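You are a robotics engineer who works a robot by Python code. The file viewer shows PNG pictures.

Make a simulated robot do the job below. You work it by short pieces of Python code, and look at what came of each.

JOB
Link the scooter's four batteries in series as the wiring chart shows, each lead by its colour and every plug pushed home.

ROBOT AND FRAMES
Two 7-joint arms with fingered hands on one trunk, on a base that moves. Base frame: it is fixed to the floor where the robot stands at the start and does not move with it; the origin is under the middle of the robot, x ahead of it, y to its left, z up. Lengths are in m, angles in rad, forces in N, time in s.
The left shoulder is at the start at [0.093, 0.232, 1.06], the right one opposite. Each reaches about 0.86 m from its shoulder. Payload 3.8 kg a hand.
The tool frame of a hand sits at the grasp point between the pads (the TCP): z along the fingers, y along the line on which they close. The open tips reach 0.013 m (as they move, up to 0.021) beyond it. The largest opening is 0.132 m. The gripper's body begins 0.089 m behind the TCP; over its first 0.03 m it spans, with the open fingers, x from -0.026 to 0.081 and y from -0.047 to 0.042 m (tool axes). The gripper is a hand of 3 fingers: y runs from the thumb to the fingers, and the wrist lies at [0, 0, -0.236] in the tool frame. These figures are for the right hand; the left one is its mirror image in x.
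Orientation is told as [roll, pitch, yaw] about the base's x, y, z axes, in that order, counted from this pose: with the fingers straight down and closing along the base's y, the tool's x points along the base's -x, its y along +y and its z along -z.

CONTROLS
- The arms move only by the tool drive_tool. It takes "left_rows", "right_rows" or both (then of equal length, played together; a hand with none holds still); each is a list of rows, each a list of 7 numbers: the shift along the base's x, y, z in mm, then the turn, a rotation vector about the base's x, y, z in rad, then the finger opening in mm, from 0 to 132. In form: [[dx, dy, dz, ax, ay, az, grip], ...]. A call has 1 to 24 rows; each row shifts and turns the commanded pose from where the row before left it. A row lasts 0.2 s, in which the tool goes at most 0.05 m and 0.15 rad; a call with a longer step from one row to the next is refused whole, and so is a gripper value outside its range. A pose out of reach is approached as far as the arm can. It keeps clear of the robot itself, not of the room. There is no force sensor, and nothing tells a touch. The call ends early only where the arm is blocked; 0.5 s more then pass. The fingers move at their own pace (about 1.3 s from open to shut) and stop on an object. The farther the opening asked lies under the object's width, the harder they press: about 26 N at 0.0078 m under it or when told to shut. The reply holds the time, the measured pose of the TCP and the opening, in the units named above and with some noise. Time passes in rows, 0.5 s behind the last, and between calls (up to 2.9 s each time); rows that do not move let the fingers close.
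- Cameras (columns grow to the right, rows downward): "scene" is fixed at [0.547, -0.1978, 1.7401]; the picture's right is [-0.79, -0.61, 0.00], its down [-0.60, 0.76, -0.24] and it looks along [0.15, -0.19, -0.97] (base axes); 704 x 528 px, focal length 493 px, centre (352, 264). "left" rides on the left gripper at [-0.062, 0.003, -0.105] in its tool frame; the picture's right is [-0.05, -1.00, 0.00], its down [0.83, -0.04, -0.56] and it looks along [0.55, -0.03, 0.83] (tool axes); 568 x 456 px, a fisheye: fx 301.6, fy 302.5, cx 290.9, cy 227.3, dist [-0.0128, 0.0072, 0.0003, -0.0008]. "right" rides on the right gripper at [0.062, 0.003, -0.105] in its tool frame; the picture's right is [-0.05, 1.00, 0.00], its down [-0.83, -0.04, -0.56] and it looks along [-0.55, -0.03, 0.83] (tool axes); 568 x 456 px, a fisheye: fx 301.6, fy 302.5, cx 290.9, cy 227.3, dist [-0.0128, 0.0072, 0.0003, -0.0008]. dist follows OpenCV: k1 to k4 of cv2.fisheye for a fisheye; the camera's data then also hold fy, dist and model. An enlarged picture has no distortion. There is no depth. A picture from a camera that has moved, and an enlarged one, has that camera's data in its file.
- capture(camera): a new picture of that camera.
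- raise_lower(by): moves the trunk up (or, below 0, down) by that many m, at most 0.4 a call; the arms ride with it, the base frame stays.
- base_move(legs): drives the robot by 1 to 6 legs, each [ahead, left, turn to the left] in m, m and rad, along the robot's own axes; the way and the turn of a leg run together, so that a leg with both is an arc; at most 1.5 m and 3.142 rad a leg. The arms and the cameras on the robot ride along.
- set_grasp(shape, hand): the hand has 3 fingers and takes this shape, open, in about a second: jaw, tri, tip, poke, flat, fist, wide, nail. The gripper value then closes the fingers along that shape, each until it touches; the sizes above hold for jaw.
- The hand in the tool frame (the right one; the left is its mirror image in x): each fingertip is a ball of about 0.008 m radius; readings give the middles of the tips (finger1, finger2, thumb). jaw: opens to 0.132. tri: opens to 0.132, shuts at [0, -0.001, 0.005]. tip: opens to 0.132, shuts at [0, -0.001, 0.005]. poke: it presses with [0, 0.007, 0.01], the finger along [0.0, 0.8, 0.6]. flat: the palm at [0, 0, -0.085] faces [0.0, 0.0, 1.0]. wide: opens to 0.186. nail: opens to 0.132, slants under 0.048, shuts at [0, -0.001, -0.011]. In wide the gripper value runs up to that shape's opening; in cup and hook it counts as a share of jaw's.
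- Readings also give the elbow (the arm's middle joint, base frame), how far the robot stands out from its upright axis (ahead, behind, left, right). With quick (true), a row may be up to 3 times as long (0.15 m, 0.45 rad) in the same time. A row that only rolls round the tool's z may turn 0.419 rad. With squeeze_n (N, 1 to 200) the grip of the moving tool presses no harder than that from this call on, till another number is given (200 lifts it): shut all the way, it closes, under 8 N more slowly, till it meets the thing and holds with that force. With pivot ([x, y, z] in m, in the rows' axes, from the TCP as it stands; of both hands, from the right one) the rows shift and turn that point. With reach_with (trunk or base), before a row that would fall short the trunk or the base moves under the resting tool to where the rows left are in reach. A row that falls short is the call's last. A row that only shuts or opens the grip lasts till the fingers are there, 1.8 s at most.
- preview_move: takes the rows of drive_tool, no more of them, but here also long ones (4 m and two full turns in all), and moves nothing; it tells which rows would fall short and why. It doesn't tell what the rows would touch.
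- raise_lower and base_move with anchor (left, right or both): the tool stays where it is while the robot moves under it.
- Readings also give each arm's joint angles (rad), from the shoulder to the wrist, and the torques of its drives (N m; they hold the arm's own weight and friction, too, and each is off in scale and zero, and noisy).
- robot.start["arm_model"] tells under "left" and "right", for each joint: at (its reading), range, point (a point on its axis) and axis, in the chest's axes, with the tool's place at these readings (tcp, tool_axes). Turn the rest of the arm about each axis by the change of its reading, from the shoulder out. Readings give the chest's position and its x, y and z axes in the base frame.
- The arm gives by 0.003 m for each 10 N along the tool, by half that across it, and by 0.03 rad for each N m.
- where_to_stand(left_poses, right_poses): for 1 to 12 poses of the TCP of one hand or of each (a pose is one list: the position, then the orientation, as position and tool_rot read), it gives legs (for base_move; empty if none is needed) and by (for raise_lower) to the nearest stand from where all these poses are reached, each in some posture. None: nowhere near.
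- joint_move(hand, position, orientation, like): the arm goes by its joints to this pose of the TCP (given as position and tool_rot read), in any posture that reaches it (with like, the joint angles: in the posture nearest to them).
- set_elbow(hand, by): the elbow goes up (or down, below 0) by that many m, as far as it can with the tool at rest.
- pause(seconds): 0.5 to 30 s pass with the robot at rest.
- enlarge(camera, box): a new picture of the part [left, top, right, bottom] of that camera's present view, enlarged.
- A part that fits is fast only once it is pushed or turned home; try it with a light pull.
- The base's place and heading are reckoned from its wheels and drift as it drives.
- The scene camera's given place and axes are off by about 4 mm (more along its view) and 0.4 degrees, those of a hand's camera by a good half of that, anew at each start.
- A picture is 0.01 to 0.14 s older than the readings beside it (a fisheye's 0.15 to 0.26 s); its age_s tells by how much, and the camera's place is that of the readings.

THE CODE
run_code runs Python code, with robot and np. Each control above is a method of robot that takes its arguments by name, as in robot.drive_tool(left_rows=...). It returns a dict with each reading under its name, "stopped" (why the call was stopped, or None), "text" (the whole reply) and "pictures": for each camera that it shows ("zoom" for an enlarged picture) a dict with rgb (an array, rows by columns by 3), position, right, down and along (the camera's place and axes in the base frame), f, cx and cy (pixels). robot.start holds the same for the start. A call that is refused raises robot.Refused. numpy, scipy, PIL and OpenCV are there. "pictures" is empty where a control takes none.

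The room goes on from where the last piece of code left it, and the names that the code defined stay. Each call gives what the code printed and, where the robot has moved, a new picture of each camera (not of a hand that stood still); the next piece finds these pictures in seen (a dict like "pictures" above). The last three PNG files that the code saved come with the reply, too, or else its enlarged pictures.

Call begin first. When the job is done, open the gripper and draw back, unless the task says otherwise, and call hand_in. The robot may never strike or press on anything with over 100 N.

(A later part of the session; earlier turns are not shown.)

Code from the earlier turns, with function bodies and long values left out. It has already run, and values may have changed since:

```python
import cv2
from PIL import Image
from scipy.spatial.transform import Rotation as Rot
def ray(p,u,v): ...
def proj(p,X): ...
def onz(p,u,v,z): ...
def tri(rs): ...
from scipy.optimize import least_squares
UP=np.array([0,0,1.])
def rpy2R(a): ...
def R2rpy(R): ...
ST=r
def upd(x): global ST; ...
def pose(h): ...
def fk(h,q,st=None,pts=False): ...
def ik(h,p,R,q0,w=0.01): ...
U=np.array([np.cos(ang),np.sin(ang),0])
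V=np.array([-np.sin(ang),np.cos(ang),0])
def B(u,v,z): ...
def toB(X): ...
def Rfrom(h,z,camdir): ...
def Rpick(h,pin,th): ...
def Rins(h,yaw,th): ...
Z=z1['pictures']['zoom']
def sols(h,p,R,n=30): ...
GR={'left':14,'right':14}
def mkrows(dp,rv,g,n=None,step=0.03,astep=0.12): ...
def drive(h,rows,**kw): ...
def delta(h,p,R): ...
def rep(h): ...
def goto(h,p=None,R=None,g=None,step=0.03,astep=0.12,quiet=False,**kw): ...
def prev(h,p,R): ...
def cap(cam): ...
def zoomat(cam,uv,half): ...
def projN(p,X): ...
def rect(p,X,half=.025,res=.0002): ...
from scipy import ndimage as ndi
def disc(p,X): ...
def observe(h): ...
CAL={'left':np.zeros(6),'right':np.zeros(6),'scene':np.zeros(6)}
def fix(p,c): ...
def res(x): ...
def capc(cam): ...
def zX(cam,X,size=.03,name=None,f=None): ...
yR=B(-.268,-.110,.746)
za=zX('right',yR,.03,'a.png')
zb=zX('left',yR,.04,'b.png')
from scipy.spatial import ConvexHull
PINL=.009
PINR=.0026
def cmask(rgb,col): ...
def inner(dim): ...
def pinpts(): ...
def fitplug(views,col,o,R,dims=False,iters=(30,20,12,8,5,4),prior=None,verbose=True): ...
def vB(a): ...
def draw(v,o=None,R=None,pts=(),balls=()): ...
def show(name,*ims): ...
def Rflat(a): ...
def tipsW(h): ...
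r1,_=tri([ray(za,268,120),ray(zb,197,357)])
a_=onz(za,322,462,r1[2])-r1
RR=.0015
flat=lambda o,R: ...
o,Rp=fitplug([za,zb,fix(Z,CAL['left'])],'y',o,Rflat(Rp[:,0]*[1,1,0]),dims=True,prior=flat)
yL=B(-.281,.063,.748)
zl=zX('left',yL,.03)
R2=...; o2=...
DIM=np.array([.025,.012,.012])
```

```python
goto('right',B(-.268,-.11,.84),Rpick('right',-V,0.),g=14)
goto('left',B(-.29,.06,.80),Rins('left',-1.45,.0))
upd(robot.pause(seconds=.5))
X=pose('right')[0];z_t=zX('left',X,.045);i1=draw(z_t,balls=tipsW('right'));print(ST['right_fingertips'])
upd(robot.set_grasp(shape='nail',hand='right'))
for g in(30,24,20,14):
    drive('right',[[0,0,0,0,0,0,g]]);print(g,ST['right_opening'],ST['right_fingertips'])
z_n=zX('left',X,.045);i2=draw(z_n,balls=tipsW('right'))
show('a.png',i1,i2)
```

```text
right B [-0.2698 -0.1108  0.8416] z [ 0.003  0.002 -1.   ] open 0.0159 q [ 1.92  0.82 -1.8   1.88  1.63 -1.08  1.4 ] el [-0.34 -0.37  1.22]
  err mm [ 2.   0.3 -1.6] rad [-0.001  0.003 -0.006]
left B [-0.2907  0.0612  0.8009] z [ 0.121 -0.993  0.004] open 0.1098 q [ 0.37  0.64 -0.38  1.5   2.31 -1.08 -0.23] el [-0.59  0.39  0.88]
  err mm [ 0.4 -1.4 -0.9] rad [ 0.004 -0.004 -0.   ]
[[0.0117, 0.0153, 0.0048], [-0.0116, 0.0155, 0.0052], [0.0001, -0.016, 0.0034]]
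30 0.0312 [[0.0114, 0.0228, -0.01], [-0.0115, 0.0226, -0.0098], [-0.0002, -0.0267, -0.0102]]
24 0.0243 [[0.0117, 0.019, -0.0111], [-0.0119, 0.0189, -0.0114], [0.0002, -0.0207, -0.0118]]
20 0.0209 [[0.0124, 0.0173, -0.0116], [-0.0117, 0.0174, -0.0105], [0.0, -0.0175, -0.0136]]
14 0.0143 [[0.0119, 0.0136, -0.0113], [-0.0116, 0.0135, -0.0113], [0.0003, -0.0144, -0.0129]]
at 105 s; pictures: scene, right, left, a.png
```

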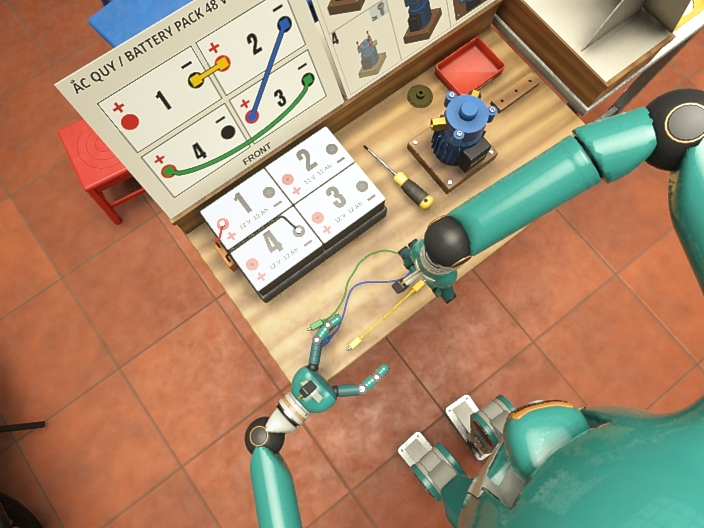

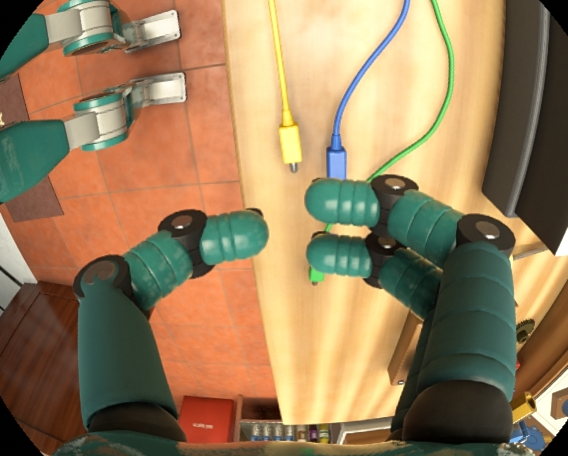

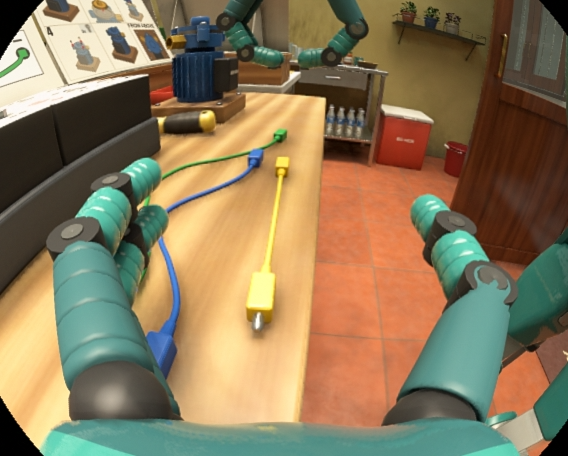

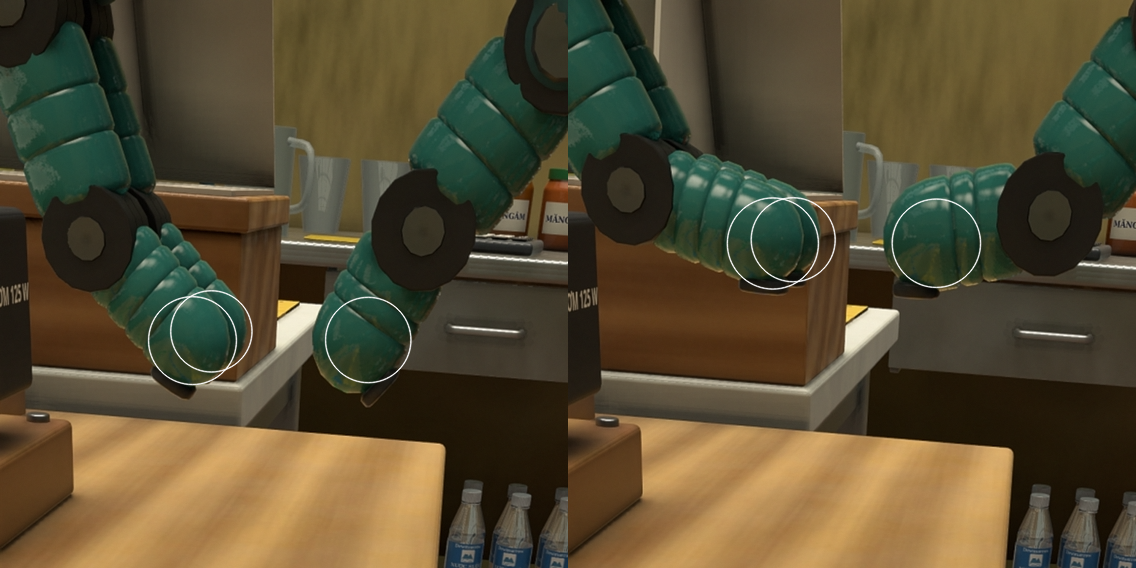

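```python
def Rview(h,X,pos_tcp_dir,th): pass
goto('right',B(-.29,-.2,.9),Rins('right',1.2,.5))
upd(robot.set_grasp(shape='tip',hand='right'))
goto('right',B(-.31,-.12,.80),Rins('right',1.35,.1),g=110)
goto('left',B(-.28,.09,.88),Rins('left',-1.45,.8))
upd(robot.set_grasp(shape='nail',hand='left'))
GP=np.array([0,0,-.0033]);TH=np.radians(20)
def pickpose(h,o,Rp,s=.0157,th=TH):
    a=Rp[:,0]*[1,1,0];a/=np.linalg.norm(a);R=Rpick(h,a,th);return o-Rp[:,0]*s-R@GP,R
p,R=pickpose('left',o2,R2)
goto('left',p+UP*.08,R,g=26)
goto('left',p+UP*.028,R)
upd(robot.pause(seconds=.5))
def look(col,o,R,cams=('left','right'),size=.035,prior=None,iters=(40,25,15,8,5,4),h=None,pts=(),name='a.png',fit=True):
    X=o-R[:,0]*.01;vs=[zX(c,X,size) for c in cams]
    if fit: o,R=fitplug(vs,col,o,R,prior=prior,iters=iters)
    show(name,*[draw(v,o,R,pts=pts,balls=tipsW(h) if h else ()) for v in vs]);return o,R,vs
o2,R2,vs=look('y',o2,R2,prior=flat,h='left')
```

```text
right B [-0.2884 -0.2011  0.8996] z [ 0.318  0.82  -0.476] open 0.0138 q [ 0.86  1.59 -1.06  2.16  2.65 -0.3   0.08] el [-0.56 -0.58  1.15]
  err mm [-1.3  1.5  0.4] rad [-0.004  0.001  0.   ]
right B [-0.311  -0.118   0.7982] z [ 0.221  0.971 -0.097] open 0.1072 q [ 0.36  0.85 -0.61  1.72  2.47 -0.73 -0.3 ] el [-0.6  -0.49  0.92]
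  err mm [ 0.5 -2.2  1.8] rad [-0.002  0.003  0.003]
left B [-0.2801  0.092   0.8784] z [ 0.09  -0.69  -0.719] open 0.1098 q [ 0.82  1.2  -0.68  2.07  1.67 -0.93  0.94] el [-0.5   0.48  1.05]
  err mm [-0.4 -1.9  1.6] rad [-0.001  0.004 -0.005]
left B [-0.2802  0.0558  0.8258] z [-0.034  0.338 -0.941] open 0.0259 q [ 1.56  0.58 -1.37  1.7   1.36 -1.79  1.55] el [-0.33  0.26  1.1 ]
  err mm [ 0.8  1.1 -0.5] rad [ 0.002 -0.006  0.001]
left B [-0.2794  0.0566  0.7748] z [-0.031  0.343 -0.939] open 0.0264 q [ 1.48  0.54 -1.42  1.63  1.26 -1.72  1.53] el [-0.34  0.26  1.06]
  err mm [-0.2  0.6 -1.5] rad [-0.003 -0.001 -0.001]
fit n 83 med 0.43 front [-0.2813  0.0728  0.7479] axis [-0.081  0.997  0.   ] y [-0.997 -0.081 -0.   ]
at 117 s; pictures: scene, right, left, a.png
```

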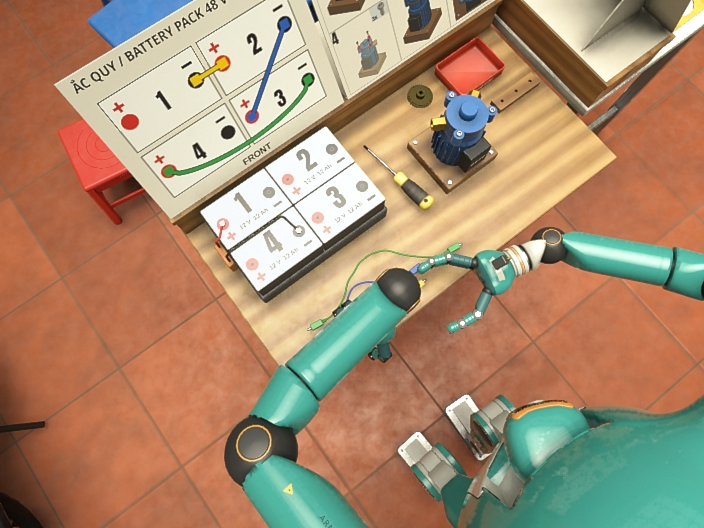

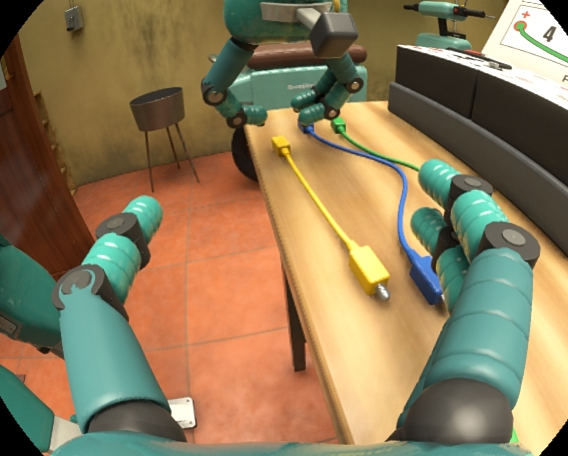

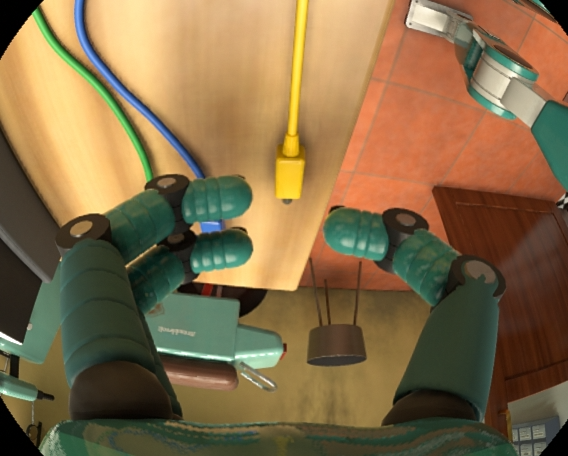

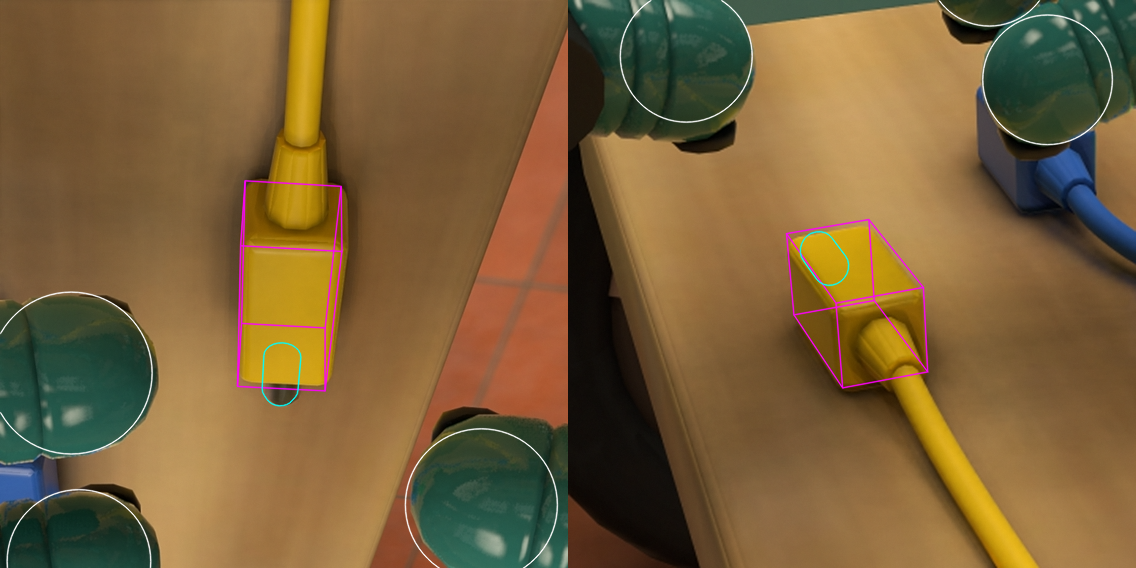

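```python
p,R=pickpose('left',o2,R2);print(toB(p))
goto('left',p+UP*.010,R,step=.01)
goto('left',p+UP*.002,R,step=.004)
upd(robot.pause(seconds=.5))
o3,R3,vs=look('y',o2,R2,prior=flat,h='left',iters=(10,6,4))
def inhand(h,o,R):
    p,Rh=pose(h);oh=Rh.T@(o-p);Rr=Rh.T@R
    tp=(tipsW(h)-o)@R;print('tips in plug frame mm (x to pin)',(tp*1000).round(1).tolist(),'G',(((p+Rh@GP)-o)@R*1000).round(1),'axis in tool',Rr[:,0].round(3))
    return oh,Rr
inhand('left',o3,R3)
```

```text
[-0.2801  0.0583  0.7448]
left B [-0.2806  0.0577  0.7545] z [-0.025  0.339 -0.94 ] open 0.0264 q [ 1.47  0.53 -1.46  1.61  1.24 -1.67  1.53] el [-0.34  0.26  1.06]
  err mm [0.6 0.4 0.3] rad [ 0.003  0.003 -0.003]
left B [-0.2799  0.0585  0.7454] z [-0.022  0.34  -0.94 ] open 0.0264 q [ 1.46  0.52 -1.46  1.6   1.23 -1.66  1.52] el [-0.34  0.26  1.05]
  err mm [-0.3 -0.2  1.4] rad [0.002 0.004 0.005]
fit n 73 med 0.63 front [-0.281   0.0743  0.7473] axis [-0.078  0.997 -0.   ] y [-0.997 -0.078  0.   ] 
tips in plug frame mm (x to pin) [[-30.7, -20.5, 4.3], [-8.0, -21.1, 11.9], [-19.4, 22.0, 9.7]] G [-17.    0.3   1.2] axis in tool [ 0.94  -0.003  0.341]
at 119 s; pictures: scene, left, a.png
```

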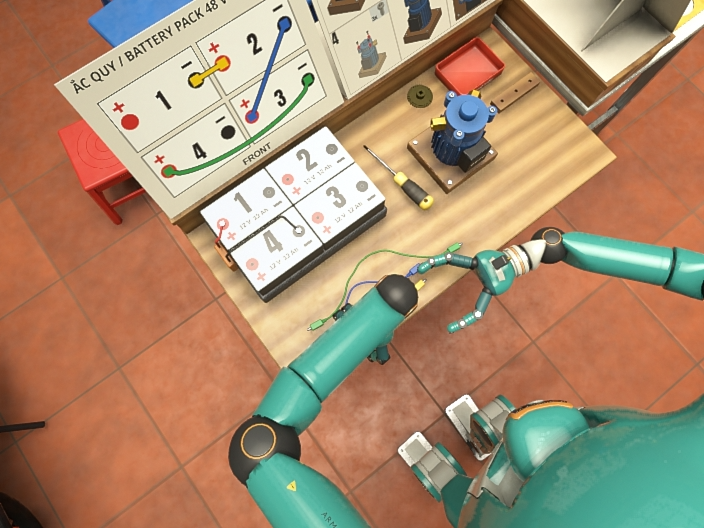

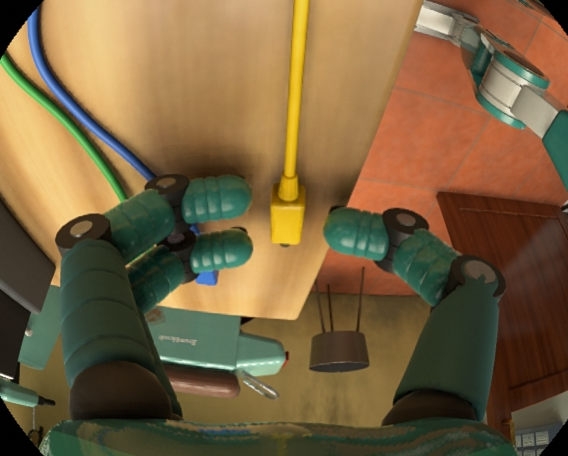

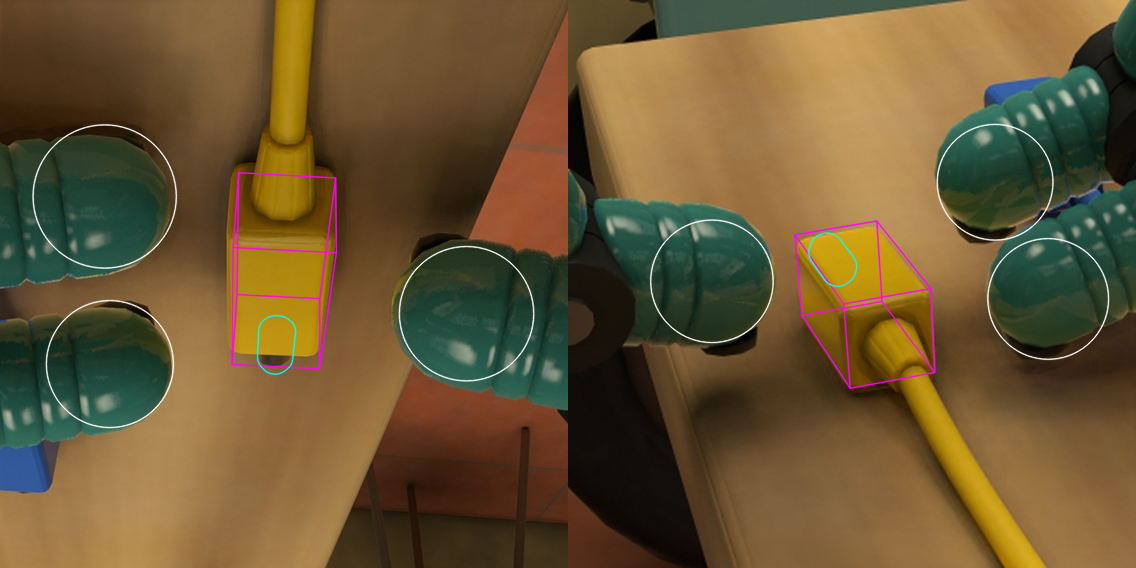

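```python
o3,R3=fitplug(vs[:1],'y',o2,R2,prior=flat,iters=(20,10,6,4));inhand('left',o3,R3)
def nudge(h,d,n=1,rv=(0,0,0),**kw):
    r=drive(h,mkrows(np.array(d,float),np.array(rv,float),GR[h],n=n),**kw);return r
nudge('left',-UP*.0015,2);rep('left');print(ST['left_fingertips'],ST['left_joint torques'])
GR['left']=0
drive('left',[[0,0,0,0,0,0,0]],squeeze_n=6);drive('left',[[0,0,0,0,0,0,0]]*4)
rep('left');print(ST['left_fingertips'])
o3,R3,vs=look('y',o3,R3,h='left',iters=(20,10,6,4));inhand('left',o3,R3)
```

```text
fit n 55 med 0.51 front [-0.2801  0.0678  0.7506] axis [-0.089  0.996 -0.   ] y [-0.996 -0.089 -0.001] 
tips in plug frame mm (x to pin) [[-24.3, -19.9, 0.9], [-1.7, -20.8, 8.6], [-12.6, 22.5, 6.4]] G [-10.4   0.7  -2.1] axis in tool [ 0.94  -0.014  0.341]
left B [-0.2795  0.0571  0.7442] z [-0.022  0.34  -0.94 ] open 0.0264 q [ 1.46  0.52 -1.47  1.6   1.22 -1.66  1.51] el [-0.34  0.26  1.06]
[[-0.0118, 0.0208, -0.0107], [0.0121, 0.0214, -0.0102], [0.0006, -0.0217, -0.0122]] [18.4, 3.64, 7.1, 1.37, 0.0, -0.16, -0.05]
left B [-0.2799  0.0574  0.7443] z [-0.02   0.339 -0.941] open 0.0072 q [ 1.46  0.52 -1.47  1.6   1.22 -1.66  1.52] el [-0.34  0.26  1.05]
[[-0.012, 0.011, -0.0114], [0.012, 0.0099, -0.0122], [0.0002, -0.0141, -0.0123]]
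fit n 50 med 1.09 front [-0.2796  0.0691  0.7506] axis [0.045 0.958 0.283] y [-0.999  0.04   0.021] 
tips in plug frame mm (x to pin) [[-24.3, -12.8, 7.9], [-0.7, -8.9, 10.1], [-15.3, 13.6, 9.7]] G [-13.3  -0.3   0.6] axis in tool [0.991 0.118 0.057]
at 122 s; pictures: scene, left, a.png
```

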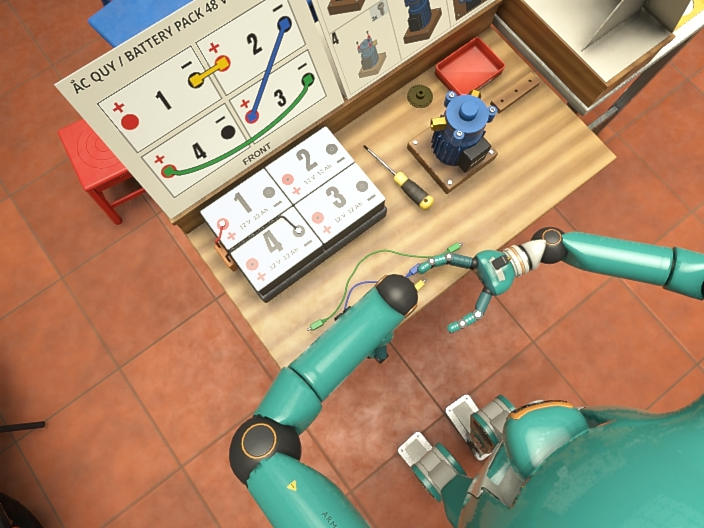

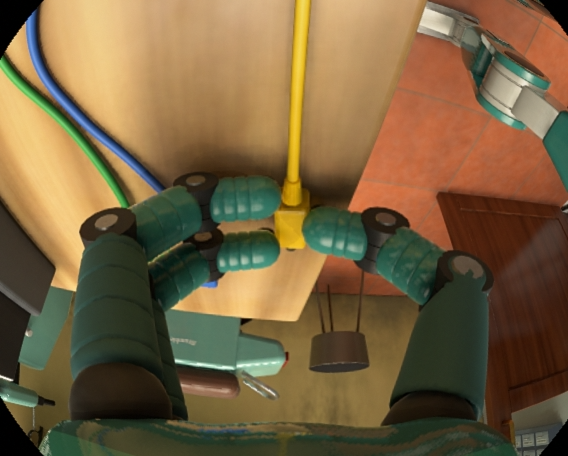

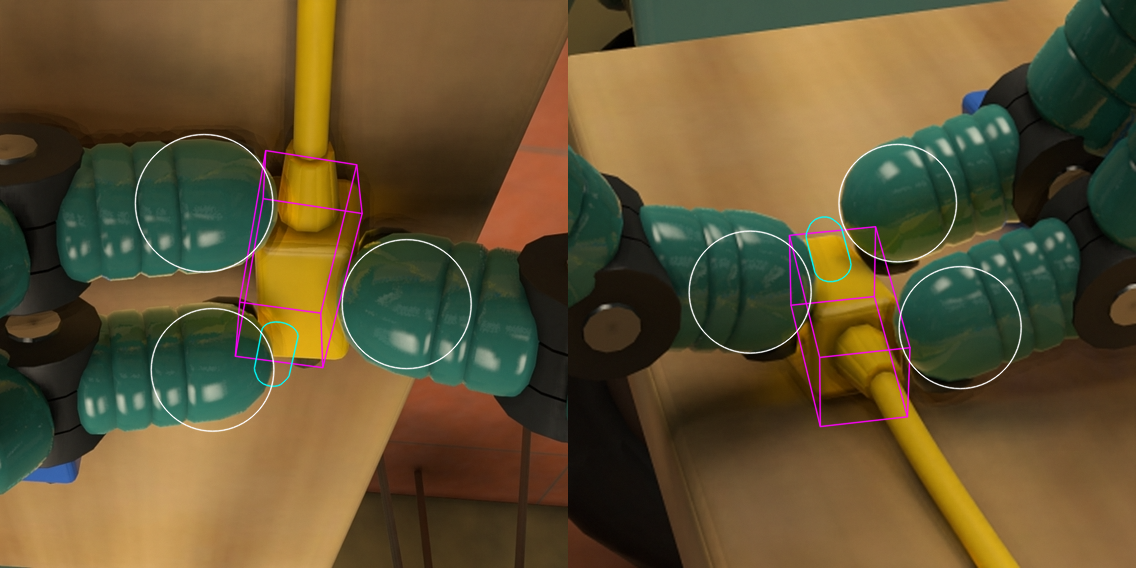

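```python
drive('left',[[0,0,0,0,0,0,0]]*2,squeeze_n=14);print(ST['left_opening'],ST['left_fingertips'])
nudge('left',UP*.025-V*.004,5);rep('left');print(ST['left_fingertips'])
upd(robot.pause(seconds=.5))
X=pose('left')[0]
v1=zX('left',X,.025);v2=zX('right',X,.025)
show('a.png',v1['rgb'],v2['rgb'])
```

```text
0.0066 [[-0.012, 0.011, -0.0114], [0.012, 0.0099, -0.0122], [0.0002, -0.0141, -0.0123]]
left B [-0.2801  0.054   0.7697] z [-0.022  0.34  -0.94 ] open 0.0061 q [ 1.49  0.53 -1.44  1.64  1.26 -1.7   1.53] el [-0.34  0.26  1.06]
[[-0.0121, 0.0099, -0.0098], [0.0124, 0.0104, -0.0105], [0.0002, -0.0141, -0.0123]]
at 125 s; pictures: scene, left, a.png
```

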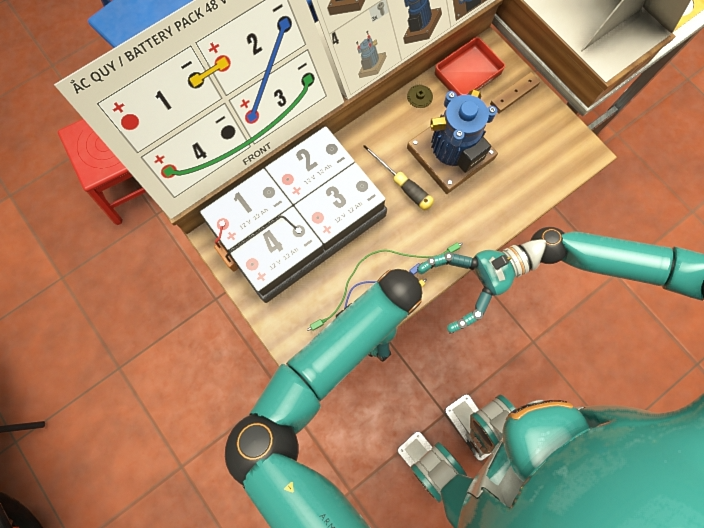

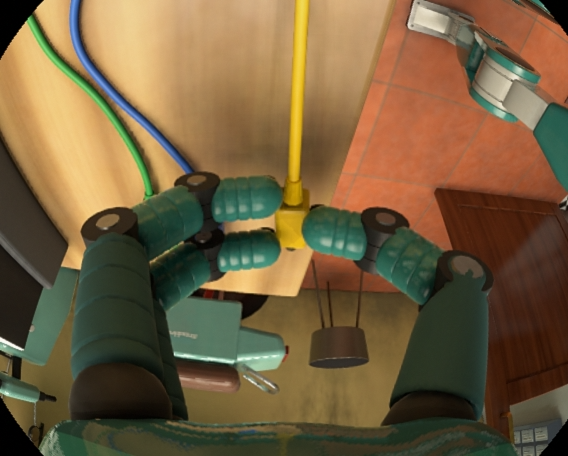

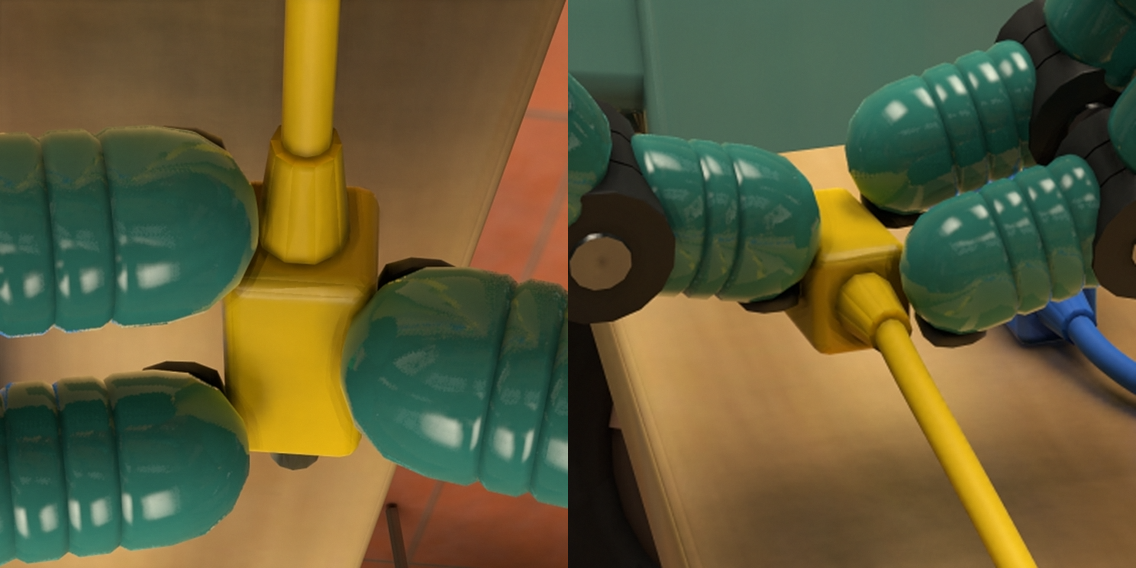

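```python
goto('right',B(-.33,-.2,.86),Rins('right',1.2,.1))
goto('left',B(-.275,.035,.82),None,step=.012)
goto('left',B(-.265,.02,.88),Rins('left',-1.5,TH),step=.012,astep=.08)
upd(robot.pause(seconds=1))
X=pose('left')[0]
v1=zX('left',X,.025);v2=zX('right',X,.03)
show('a.png',v1['rgb'],v2['rgb'])
```

```text
right B [-0.3296 -0.2007  0.8595] z [ 0.359  0.928 -0.097] open 0.1081 q [ 0.06  0.98 -0.27  1.95  2.47 -0.72 -0.18] el [-0.68 -0.54  0.96]
  err mm [-0.2  0.8  0.5] rad [-0.005 -0.001 -0.002]
left B [-0.2766  0.0347  0.8206] z [-0.02  0.34 -0.94] open 0.0057 q [ 1.58  0.52 -1.4   1.64  1.35 -1.76  1.55] el [-0.33  0.24  1.09]
  err mm [ 1.7 -0.1 -0.6] rad [0. 0. 0.]
left B [-0.2627  0.0199  0.8799] z [ 0.063 -0.939 -0.338] open 0.0056 q [ 0.72  0.96 -0.66  1.86  2.06 -0.75  0.39] el [-0.5   0.44  0.97]
  err mm [-2.2  0.7  0.1] rad [ 0.004 -0.     0.004]
at 133 s; pictures: scene, right, left, a.png
```

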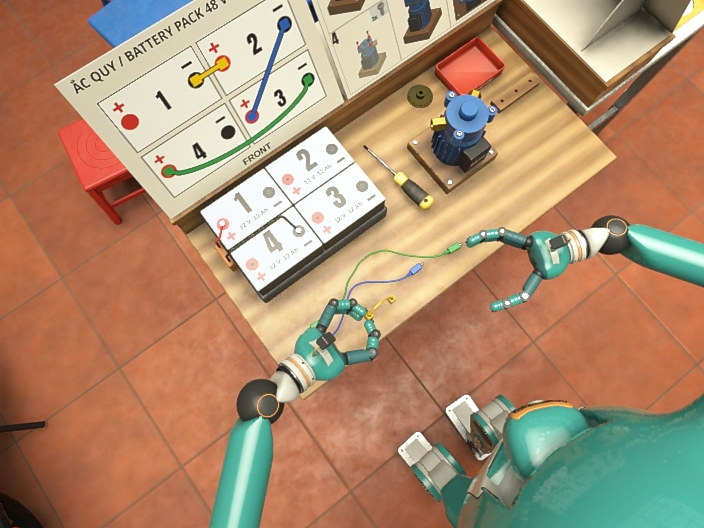

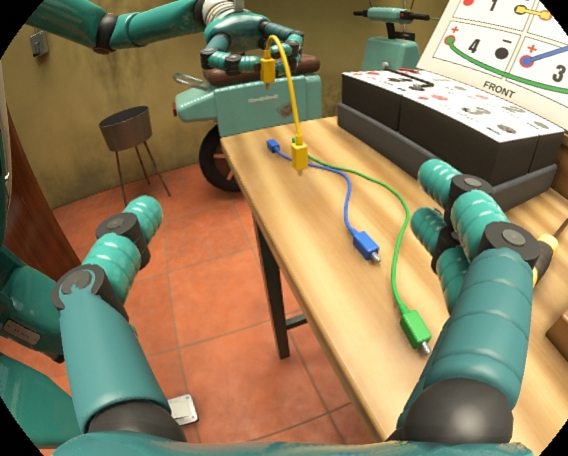

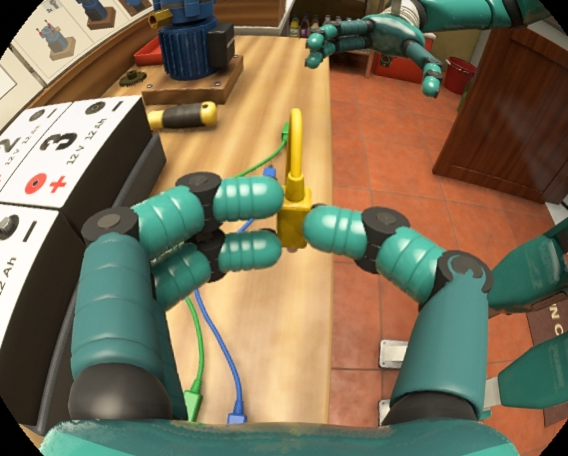

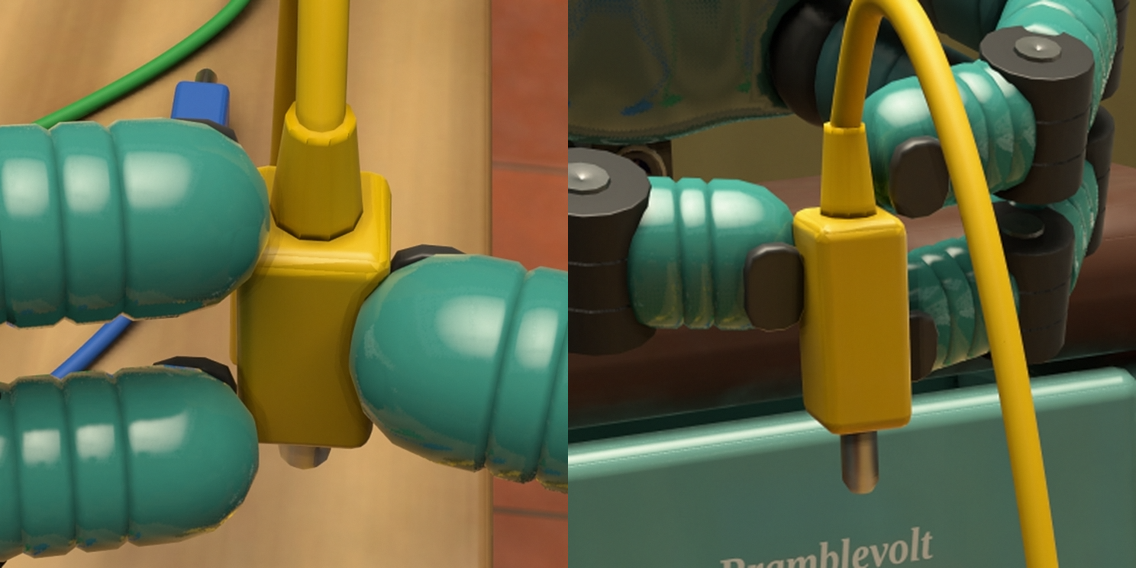

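```python
drive('left',[[0,0,0,0,0,0,0]]*4,squeeze_n=22);print(ST['left_opening'],ST['left_fingertips'])
def totool(v,h):
    p,R=pose(h);w=dict(v);w['position']=R.T@(v['position']-p)
    for k in('right','down','along'): w[k]=R.T@v[k]
    return w
TV=[]
goto('right',B(-.31,-.10,.86),Rins('right',1.3,.0),step=.015)
upd(robot.pause(seconds=1));X=pose('left')[0];TV.append(totool(zX('right',X,.028),'left'))
goto('left',B(-.25,.03,.88),Rins('left',-.45,TH),step=.01,astep=.06)
upd(robot.pause(seconds=1));X=pose('left')[0];TV.append(totool(zX('right',X,.028),'left'));TV.append(totool(zX('left',X,.025),'left'))
ax=np.array([np.cos(TH),0,np.sin(TH)]);Rg=np.c_[ax,[0,1,0],np.cross(ax,[0,1,0])];og=GP+ax*.0165
og,Rg=fitplug(TV[:2],'y',og,Rg,dims=True,iters=(25,15,8,5,4));print(og,Rg)
show('a.png',*[draw(v,og,Rg) for v in TV])
```

```text
0.0054 [[-0.012, 0.0103, -0.0108], [0.0118, 0.0102, -0.0122], [0.0006, -0.014, -0.0117]]
right B [-0.3085 -0.101   0.8587] z [ 0.264  0.965 -0.004] open 0.1081 q [ 0.3   0.79 -0.47  1.88  2.35 -0.68 -0.13] el [-0.62 -0.48  0.91]
  err mm [-1.2  1.3  1.3] rad [ 0.004 -0.001 -0.004]
left B [-0.2517  0.0301  0.8824] z [ 0.843 -0.414 -0.343] open 0.0051 q [ 0.19  0.32 -0.47  2.35 -0.04 -0.92  1.86] el [-0.66  0.3   0.84]
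  err mm [ 1.6 -0.6 -2.4] rad [ 0.003 -0.003  0.005]
fit n 69 med 0.28 front [-0.908   0.1722  0.0033] axis [0.934 0.244 0.26 ] y [-0.273  0.959  0.079] [0.0227 0.0168 0.0106]
[ 0.0134 -0.002   0.0033] [[ 0.9657 -0.0204 -0.2589]
 [-0.0007  0.9967 -0.0812]
 [ 0.2597  0.0786  0.9625]]
at 143 s; pictures: scene, right, left, a.png
```

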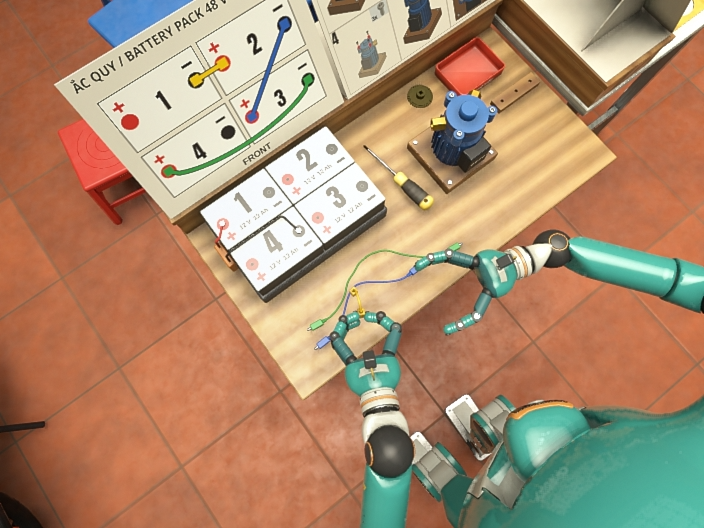

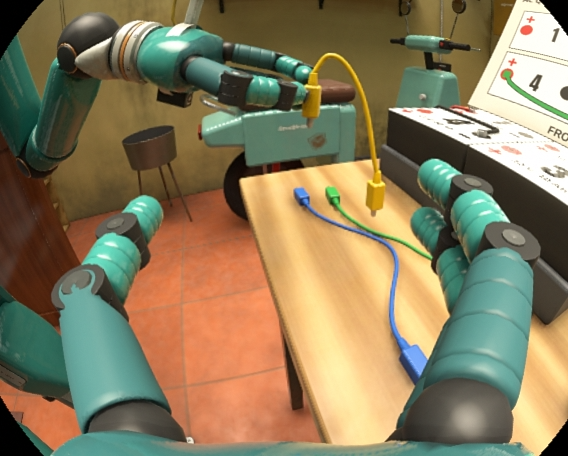

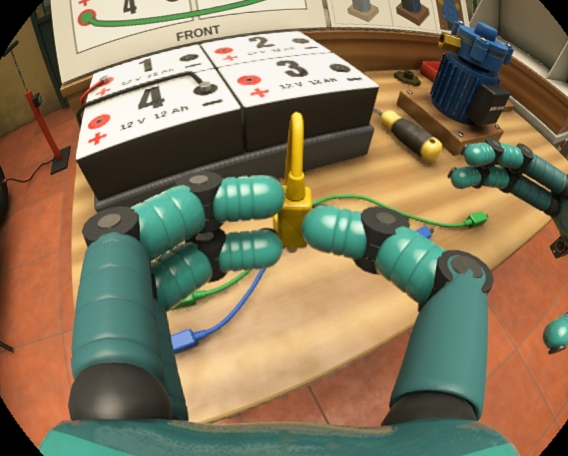

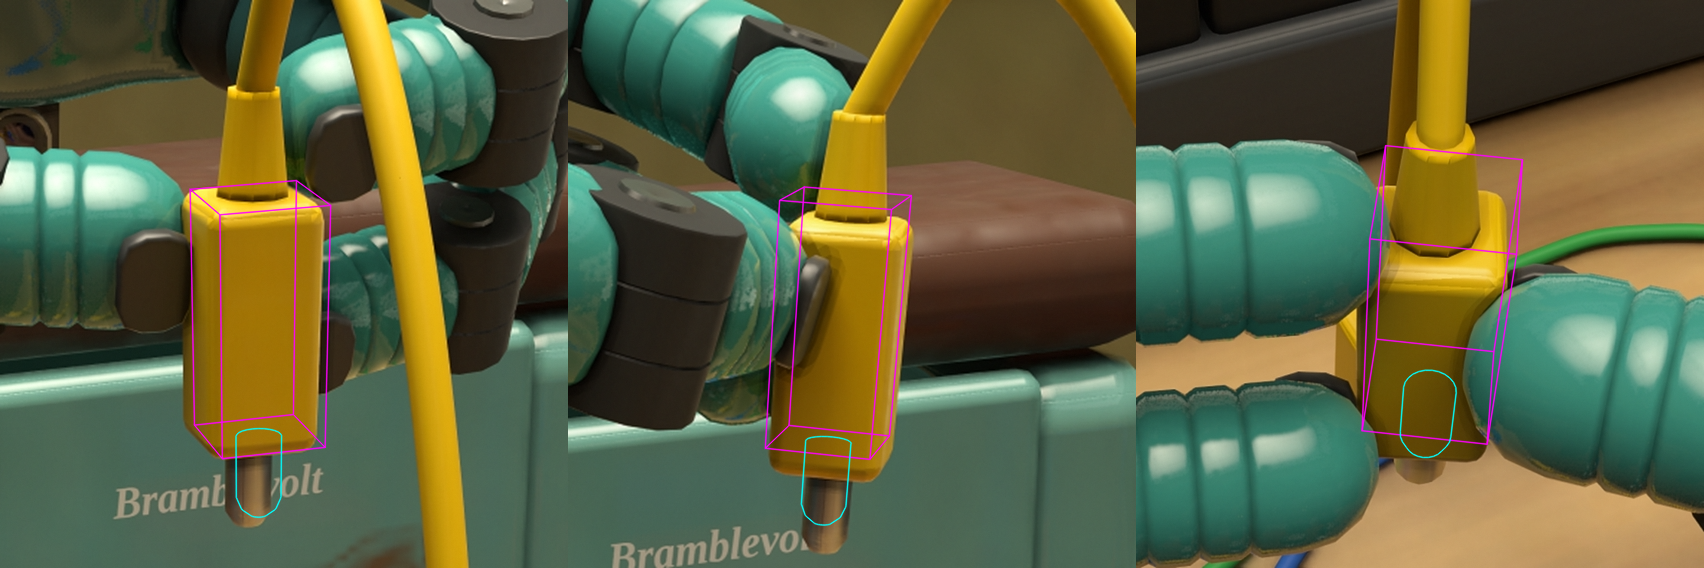

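```python
pts=[((253,90),(247,526)),((291,115),(256,554)),((305,137),(281,474))]
top,e1=tri([ray(v,*p[0]) for v,p in zip(TV,pts)]);tip,e2=tri([ray(v,*p[1]) for v,p in zip(TV,pts)])
print(top,e1,tip,e2,np.linalg.norm(tip-top),(tip-top)/np.linalg.norm(tip-top))
def axis_from(views,pts):
    N=[]
    for v,p in zip(views,pts):
        n=np.cross(ray(v,*p[0])[1],ray(v,*p[1])[1]);N.append(n/np.linalg.norm(n))
    a=np.linalg.svd(np.array(N))[2][-1];d=ray(views[0],*pts[0][1])[1]-ray(views[0],*pts[0][0])[1]
    return a*np.sign(a@d),np.array(N)@a
ax,e=axis_from(TV,pts);print(ax,e)
p,R=pose('left')
w1=zX('right',p+R@np.array([0,0,-.12]),.13)
show('a.png',draw(w1,pts=[p+R@np.array([x,0,z]) for x in(0,.028,.06) for z in(0,-.089,-.12,-.15,-.18,-.236)]))
```

```text
[-0.0187 -0.0015 -0.006 ] [0.0018, 0.0014, 0.0013] [ 0.025  -0.0022  0.0058] [0.0015, 0.0014, 0.001] 0.045254956199367286 [ 0.9657 -0.0167  0.2592]
[ 0.9663 -0.015   0.257 ] [ 0.0012 -0.0004  0.0011]
at 145 s; pictures: a.png
```

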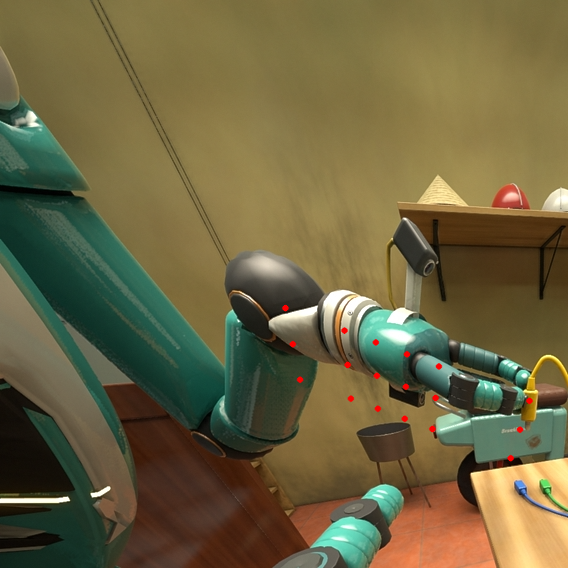

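```python
p,R=pose('left');Xb=np.array([.04,0,-.1])
b1=totool(zX('right',p+R@Xb,.05),'left')
goto('left',B(-.25,.03,.93),Rins('left',-1.2,np.radians(15)),step=.01,astep=.06)
upd(robot.pause(seconds=1));p,R=pose('left')
b2=totool(zX('right',p+R@Xb,.07),'left')
G=[np.array([x,0,z]) for x in(0,.028,.04) for z in(-.089,-.12)]
show('a.png',draw(b1,pts=G),draw(b2,pts=G))
```

```text
left B [-0.2508  0.0299  0.9291] z [ 0.351 -0.9   -0.258] open 0.0044 q [ 1.45  1.33 -1.72  2.12  1.31  0.3   1.52] el [-0.45  0.47  1.16]
  err mm [ 0.8 -0.1  0.9] rad [ 0.001 -0.002 -0.002]
at 150 s; pictures: scene, left, a.png
```

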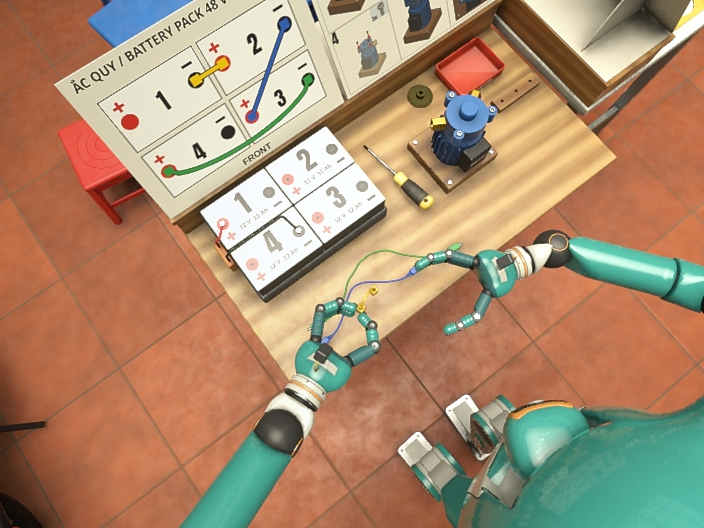

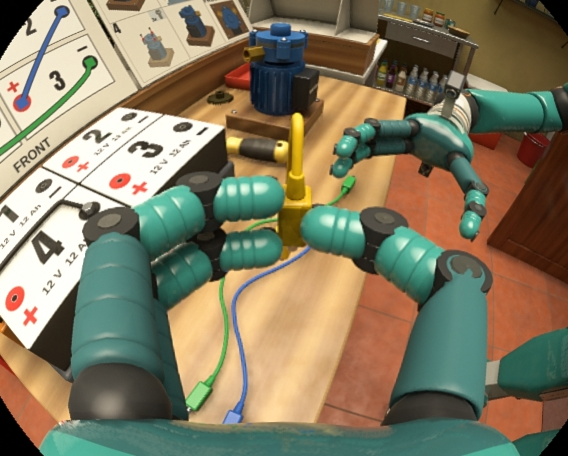

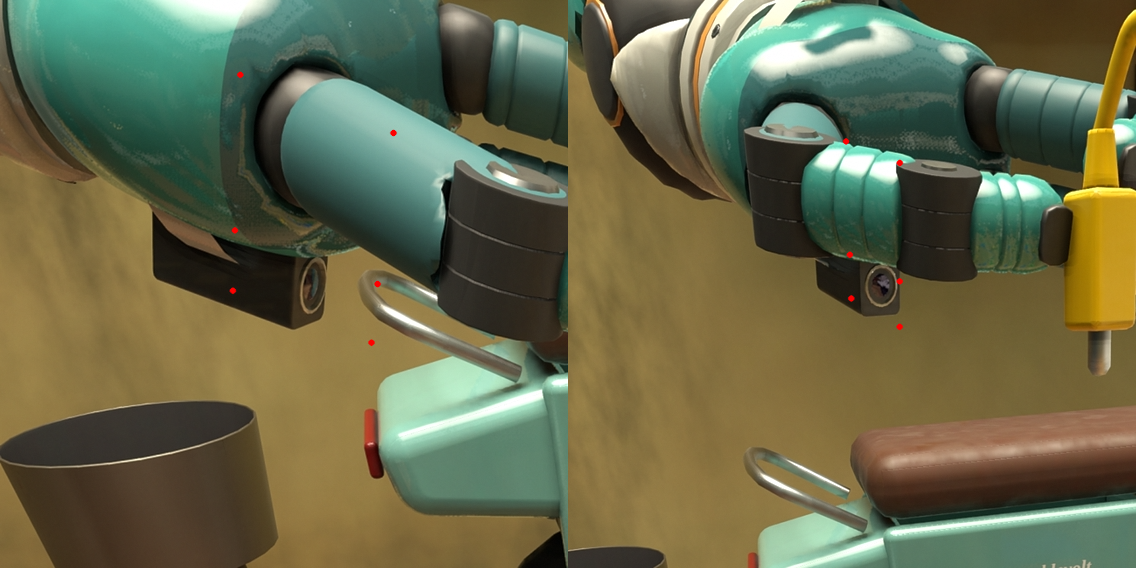

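```python
drive('left',[[0,0,0,0,0,0,0]],squeeze_n=12);print(ST['left_opening'],ST['left_fingertips'])
p,R=pose('left');hd=R[:,2]*[1,1,0];hd/=np.linalg.norm(hd)
Xf=p+hd*.05-UP*.075
u1=zX('right',Xf,.035);u2=zX('left',Xf,.035);u3=zX('scene',Xf,.04)
show('a.png',draw(u1,pts=[Xf]),draw(u2,pts=[Xf]),draw(u3,pts=[Xf]));print(toB(Xf))
```

```text
0.0038 [[-0.012, 0.0103, -0.0108], [0.0118, 0.0091, -0.0101], [0.0001, -0.0143, -0.0119]]
[-0.2328 -0.0168  0.8539]
at 154 s; pictures: scene, a.png
```

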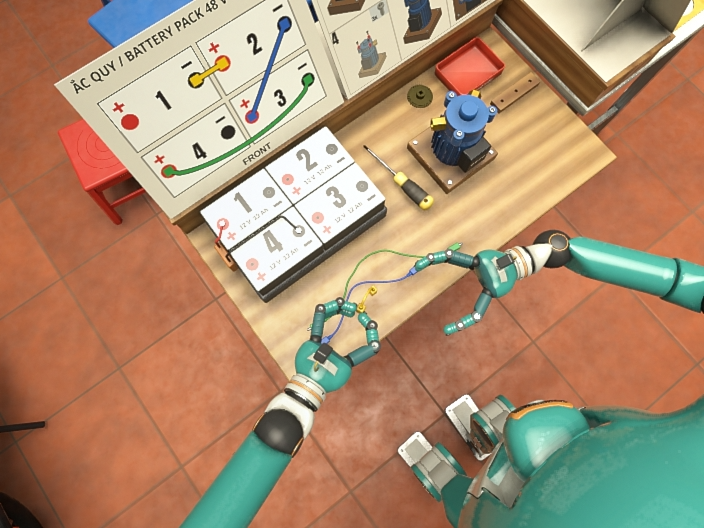

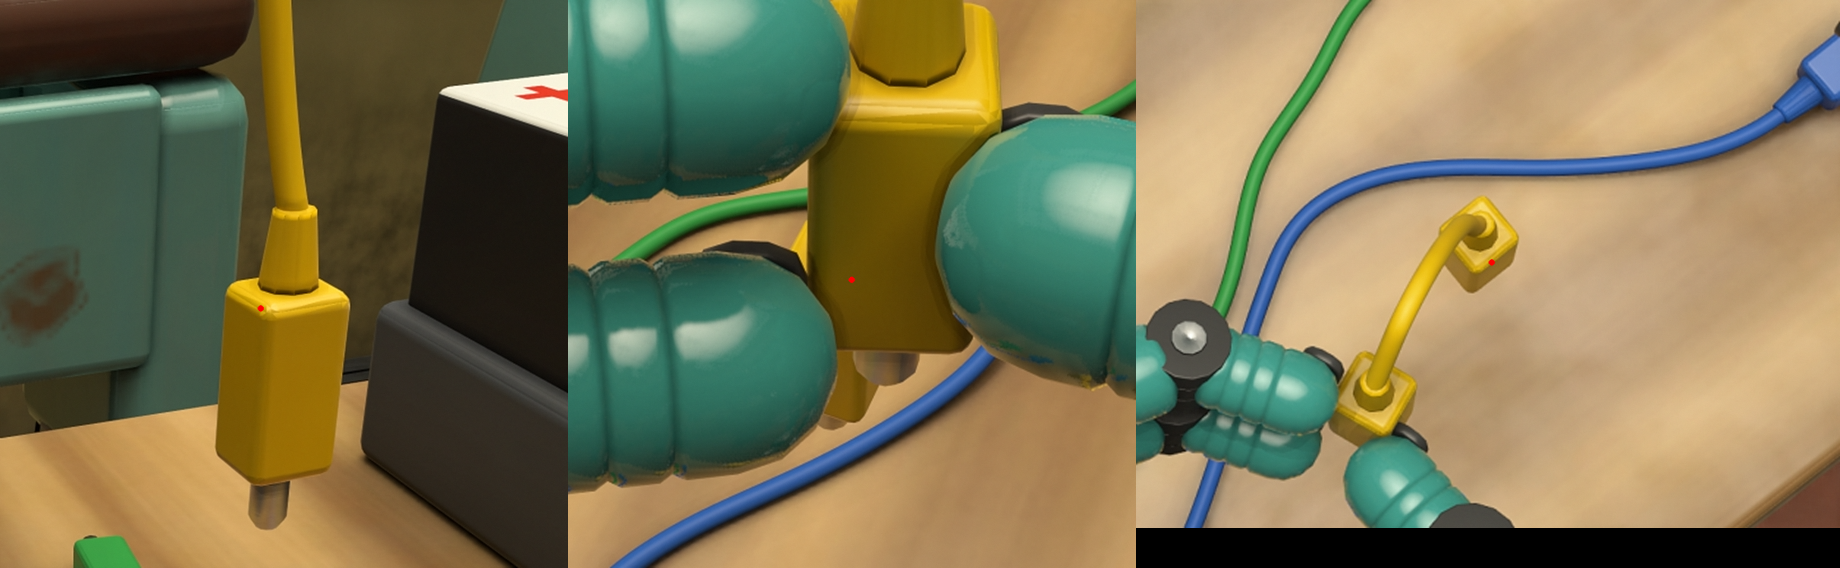

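```python
tipf,e=tri([ray(u1,268,525),ray(u2,259,424)]);print(toB(tipf),e)
def Rhang(yaw,a=-UP):
    y=U*np.cos(yaw)+V*np.sin(yaw);y=y-a*(y@a);y/=np.linalg.norm(y);return np.c_[a,y,np.cross(a,y)]
for yw in(.3,.7,1.1):
    of,Rf=fitplug([u1],'y',tipf+UP*.009,Rhang(yw),dims=True,iters=(25,15,8,5,4),prior=lambda o,R:list((o+R[:,0]*.0085-tipf)/.0003)+[R[0,0]/.1,R[1,0]/.1])
show('a.png',draw(u1,of,Rf),draw(u2,of,Rf),draw(u3,of,Rf))
```

```text
[-0.2298 -0.0175  0.8213] [0.0008, 0.0008]
fit n 75 med 0.39 front [-0.2294 -0.0177  0.8316] axis [ 0.012  0.019 -1.   ] y [1.    0.019 0.012] [0.0256 0.0129 0.0125]
fit n 76 med 0.41 front [-0.2294 -0.0177  0.8316] axis [ 0.01   0.017 -1.   ] y [1.    0.016 0.01 ] [0.0256 0.0129 0.0126]
fit n 60 med 0.33 front [-0.2297 -0.0186  0.8297] axis [ 0.062  0.115 -0.991] y [0.087 0.989 0.12 ] [0.0256 0.0028 0.0173]
at 154 s; pictures: a.png
```

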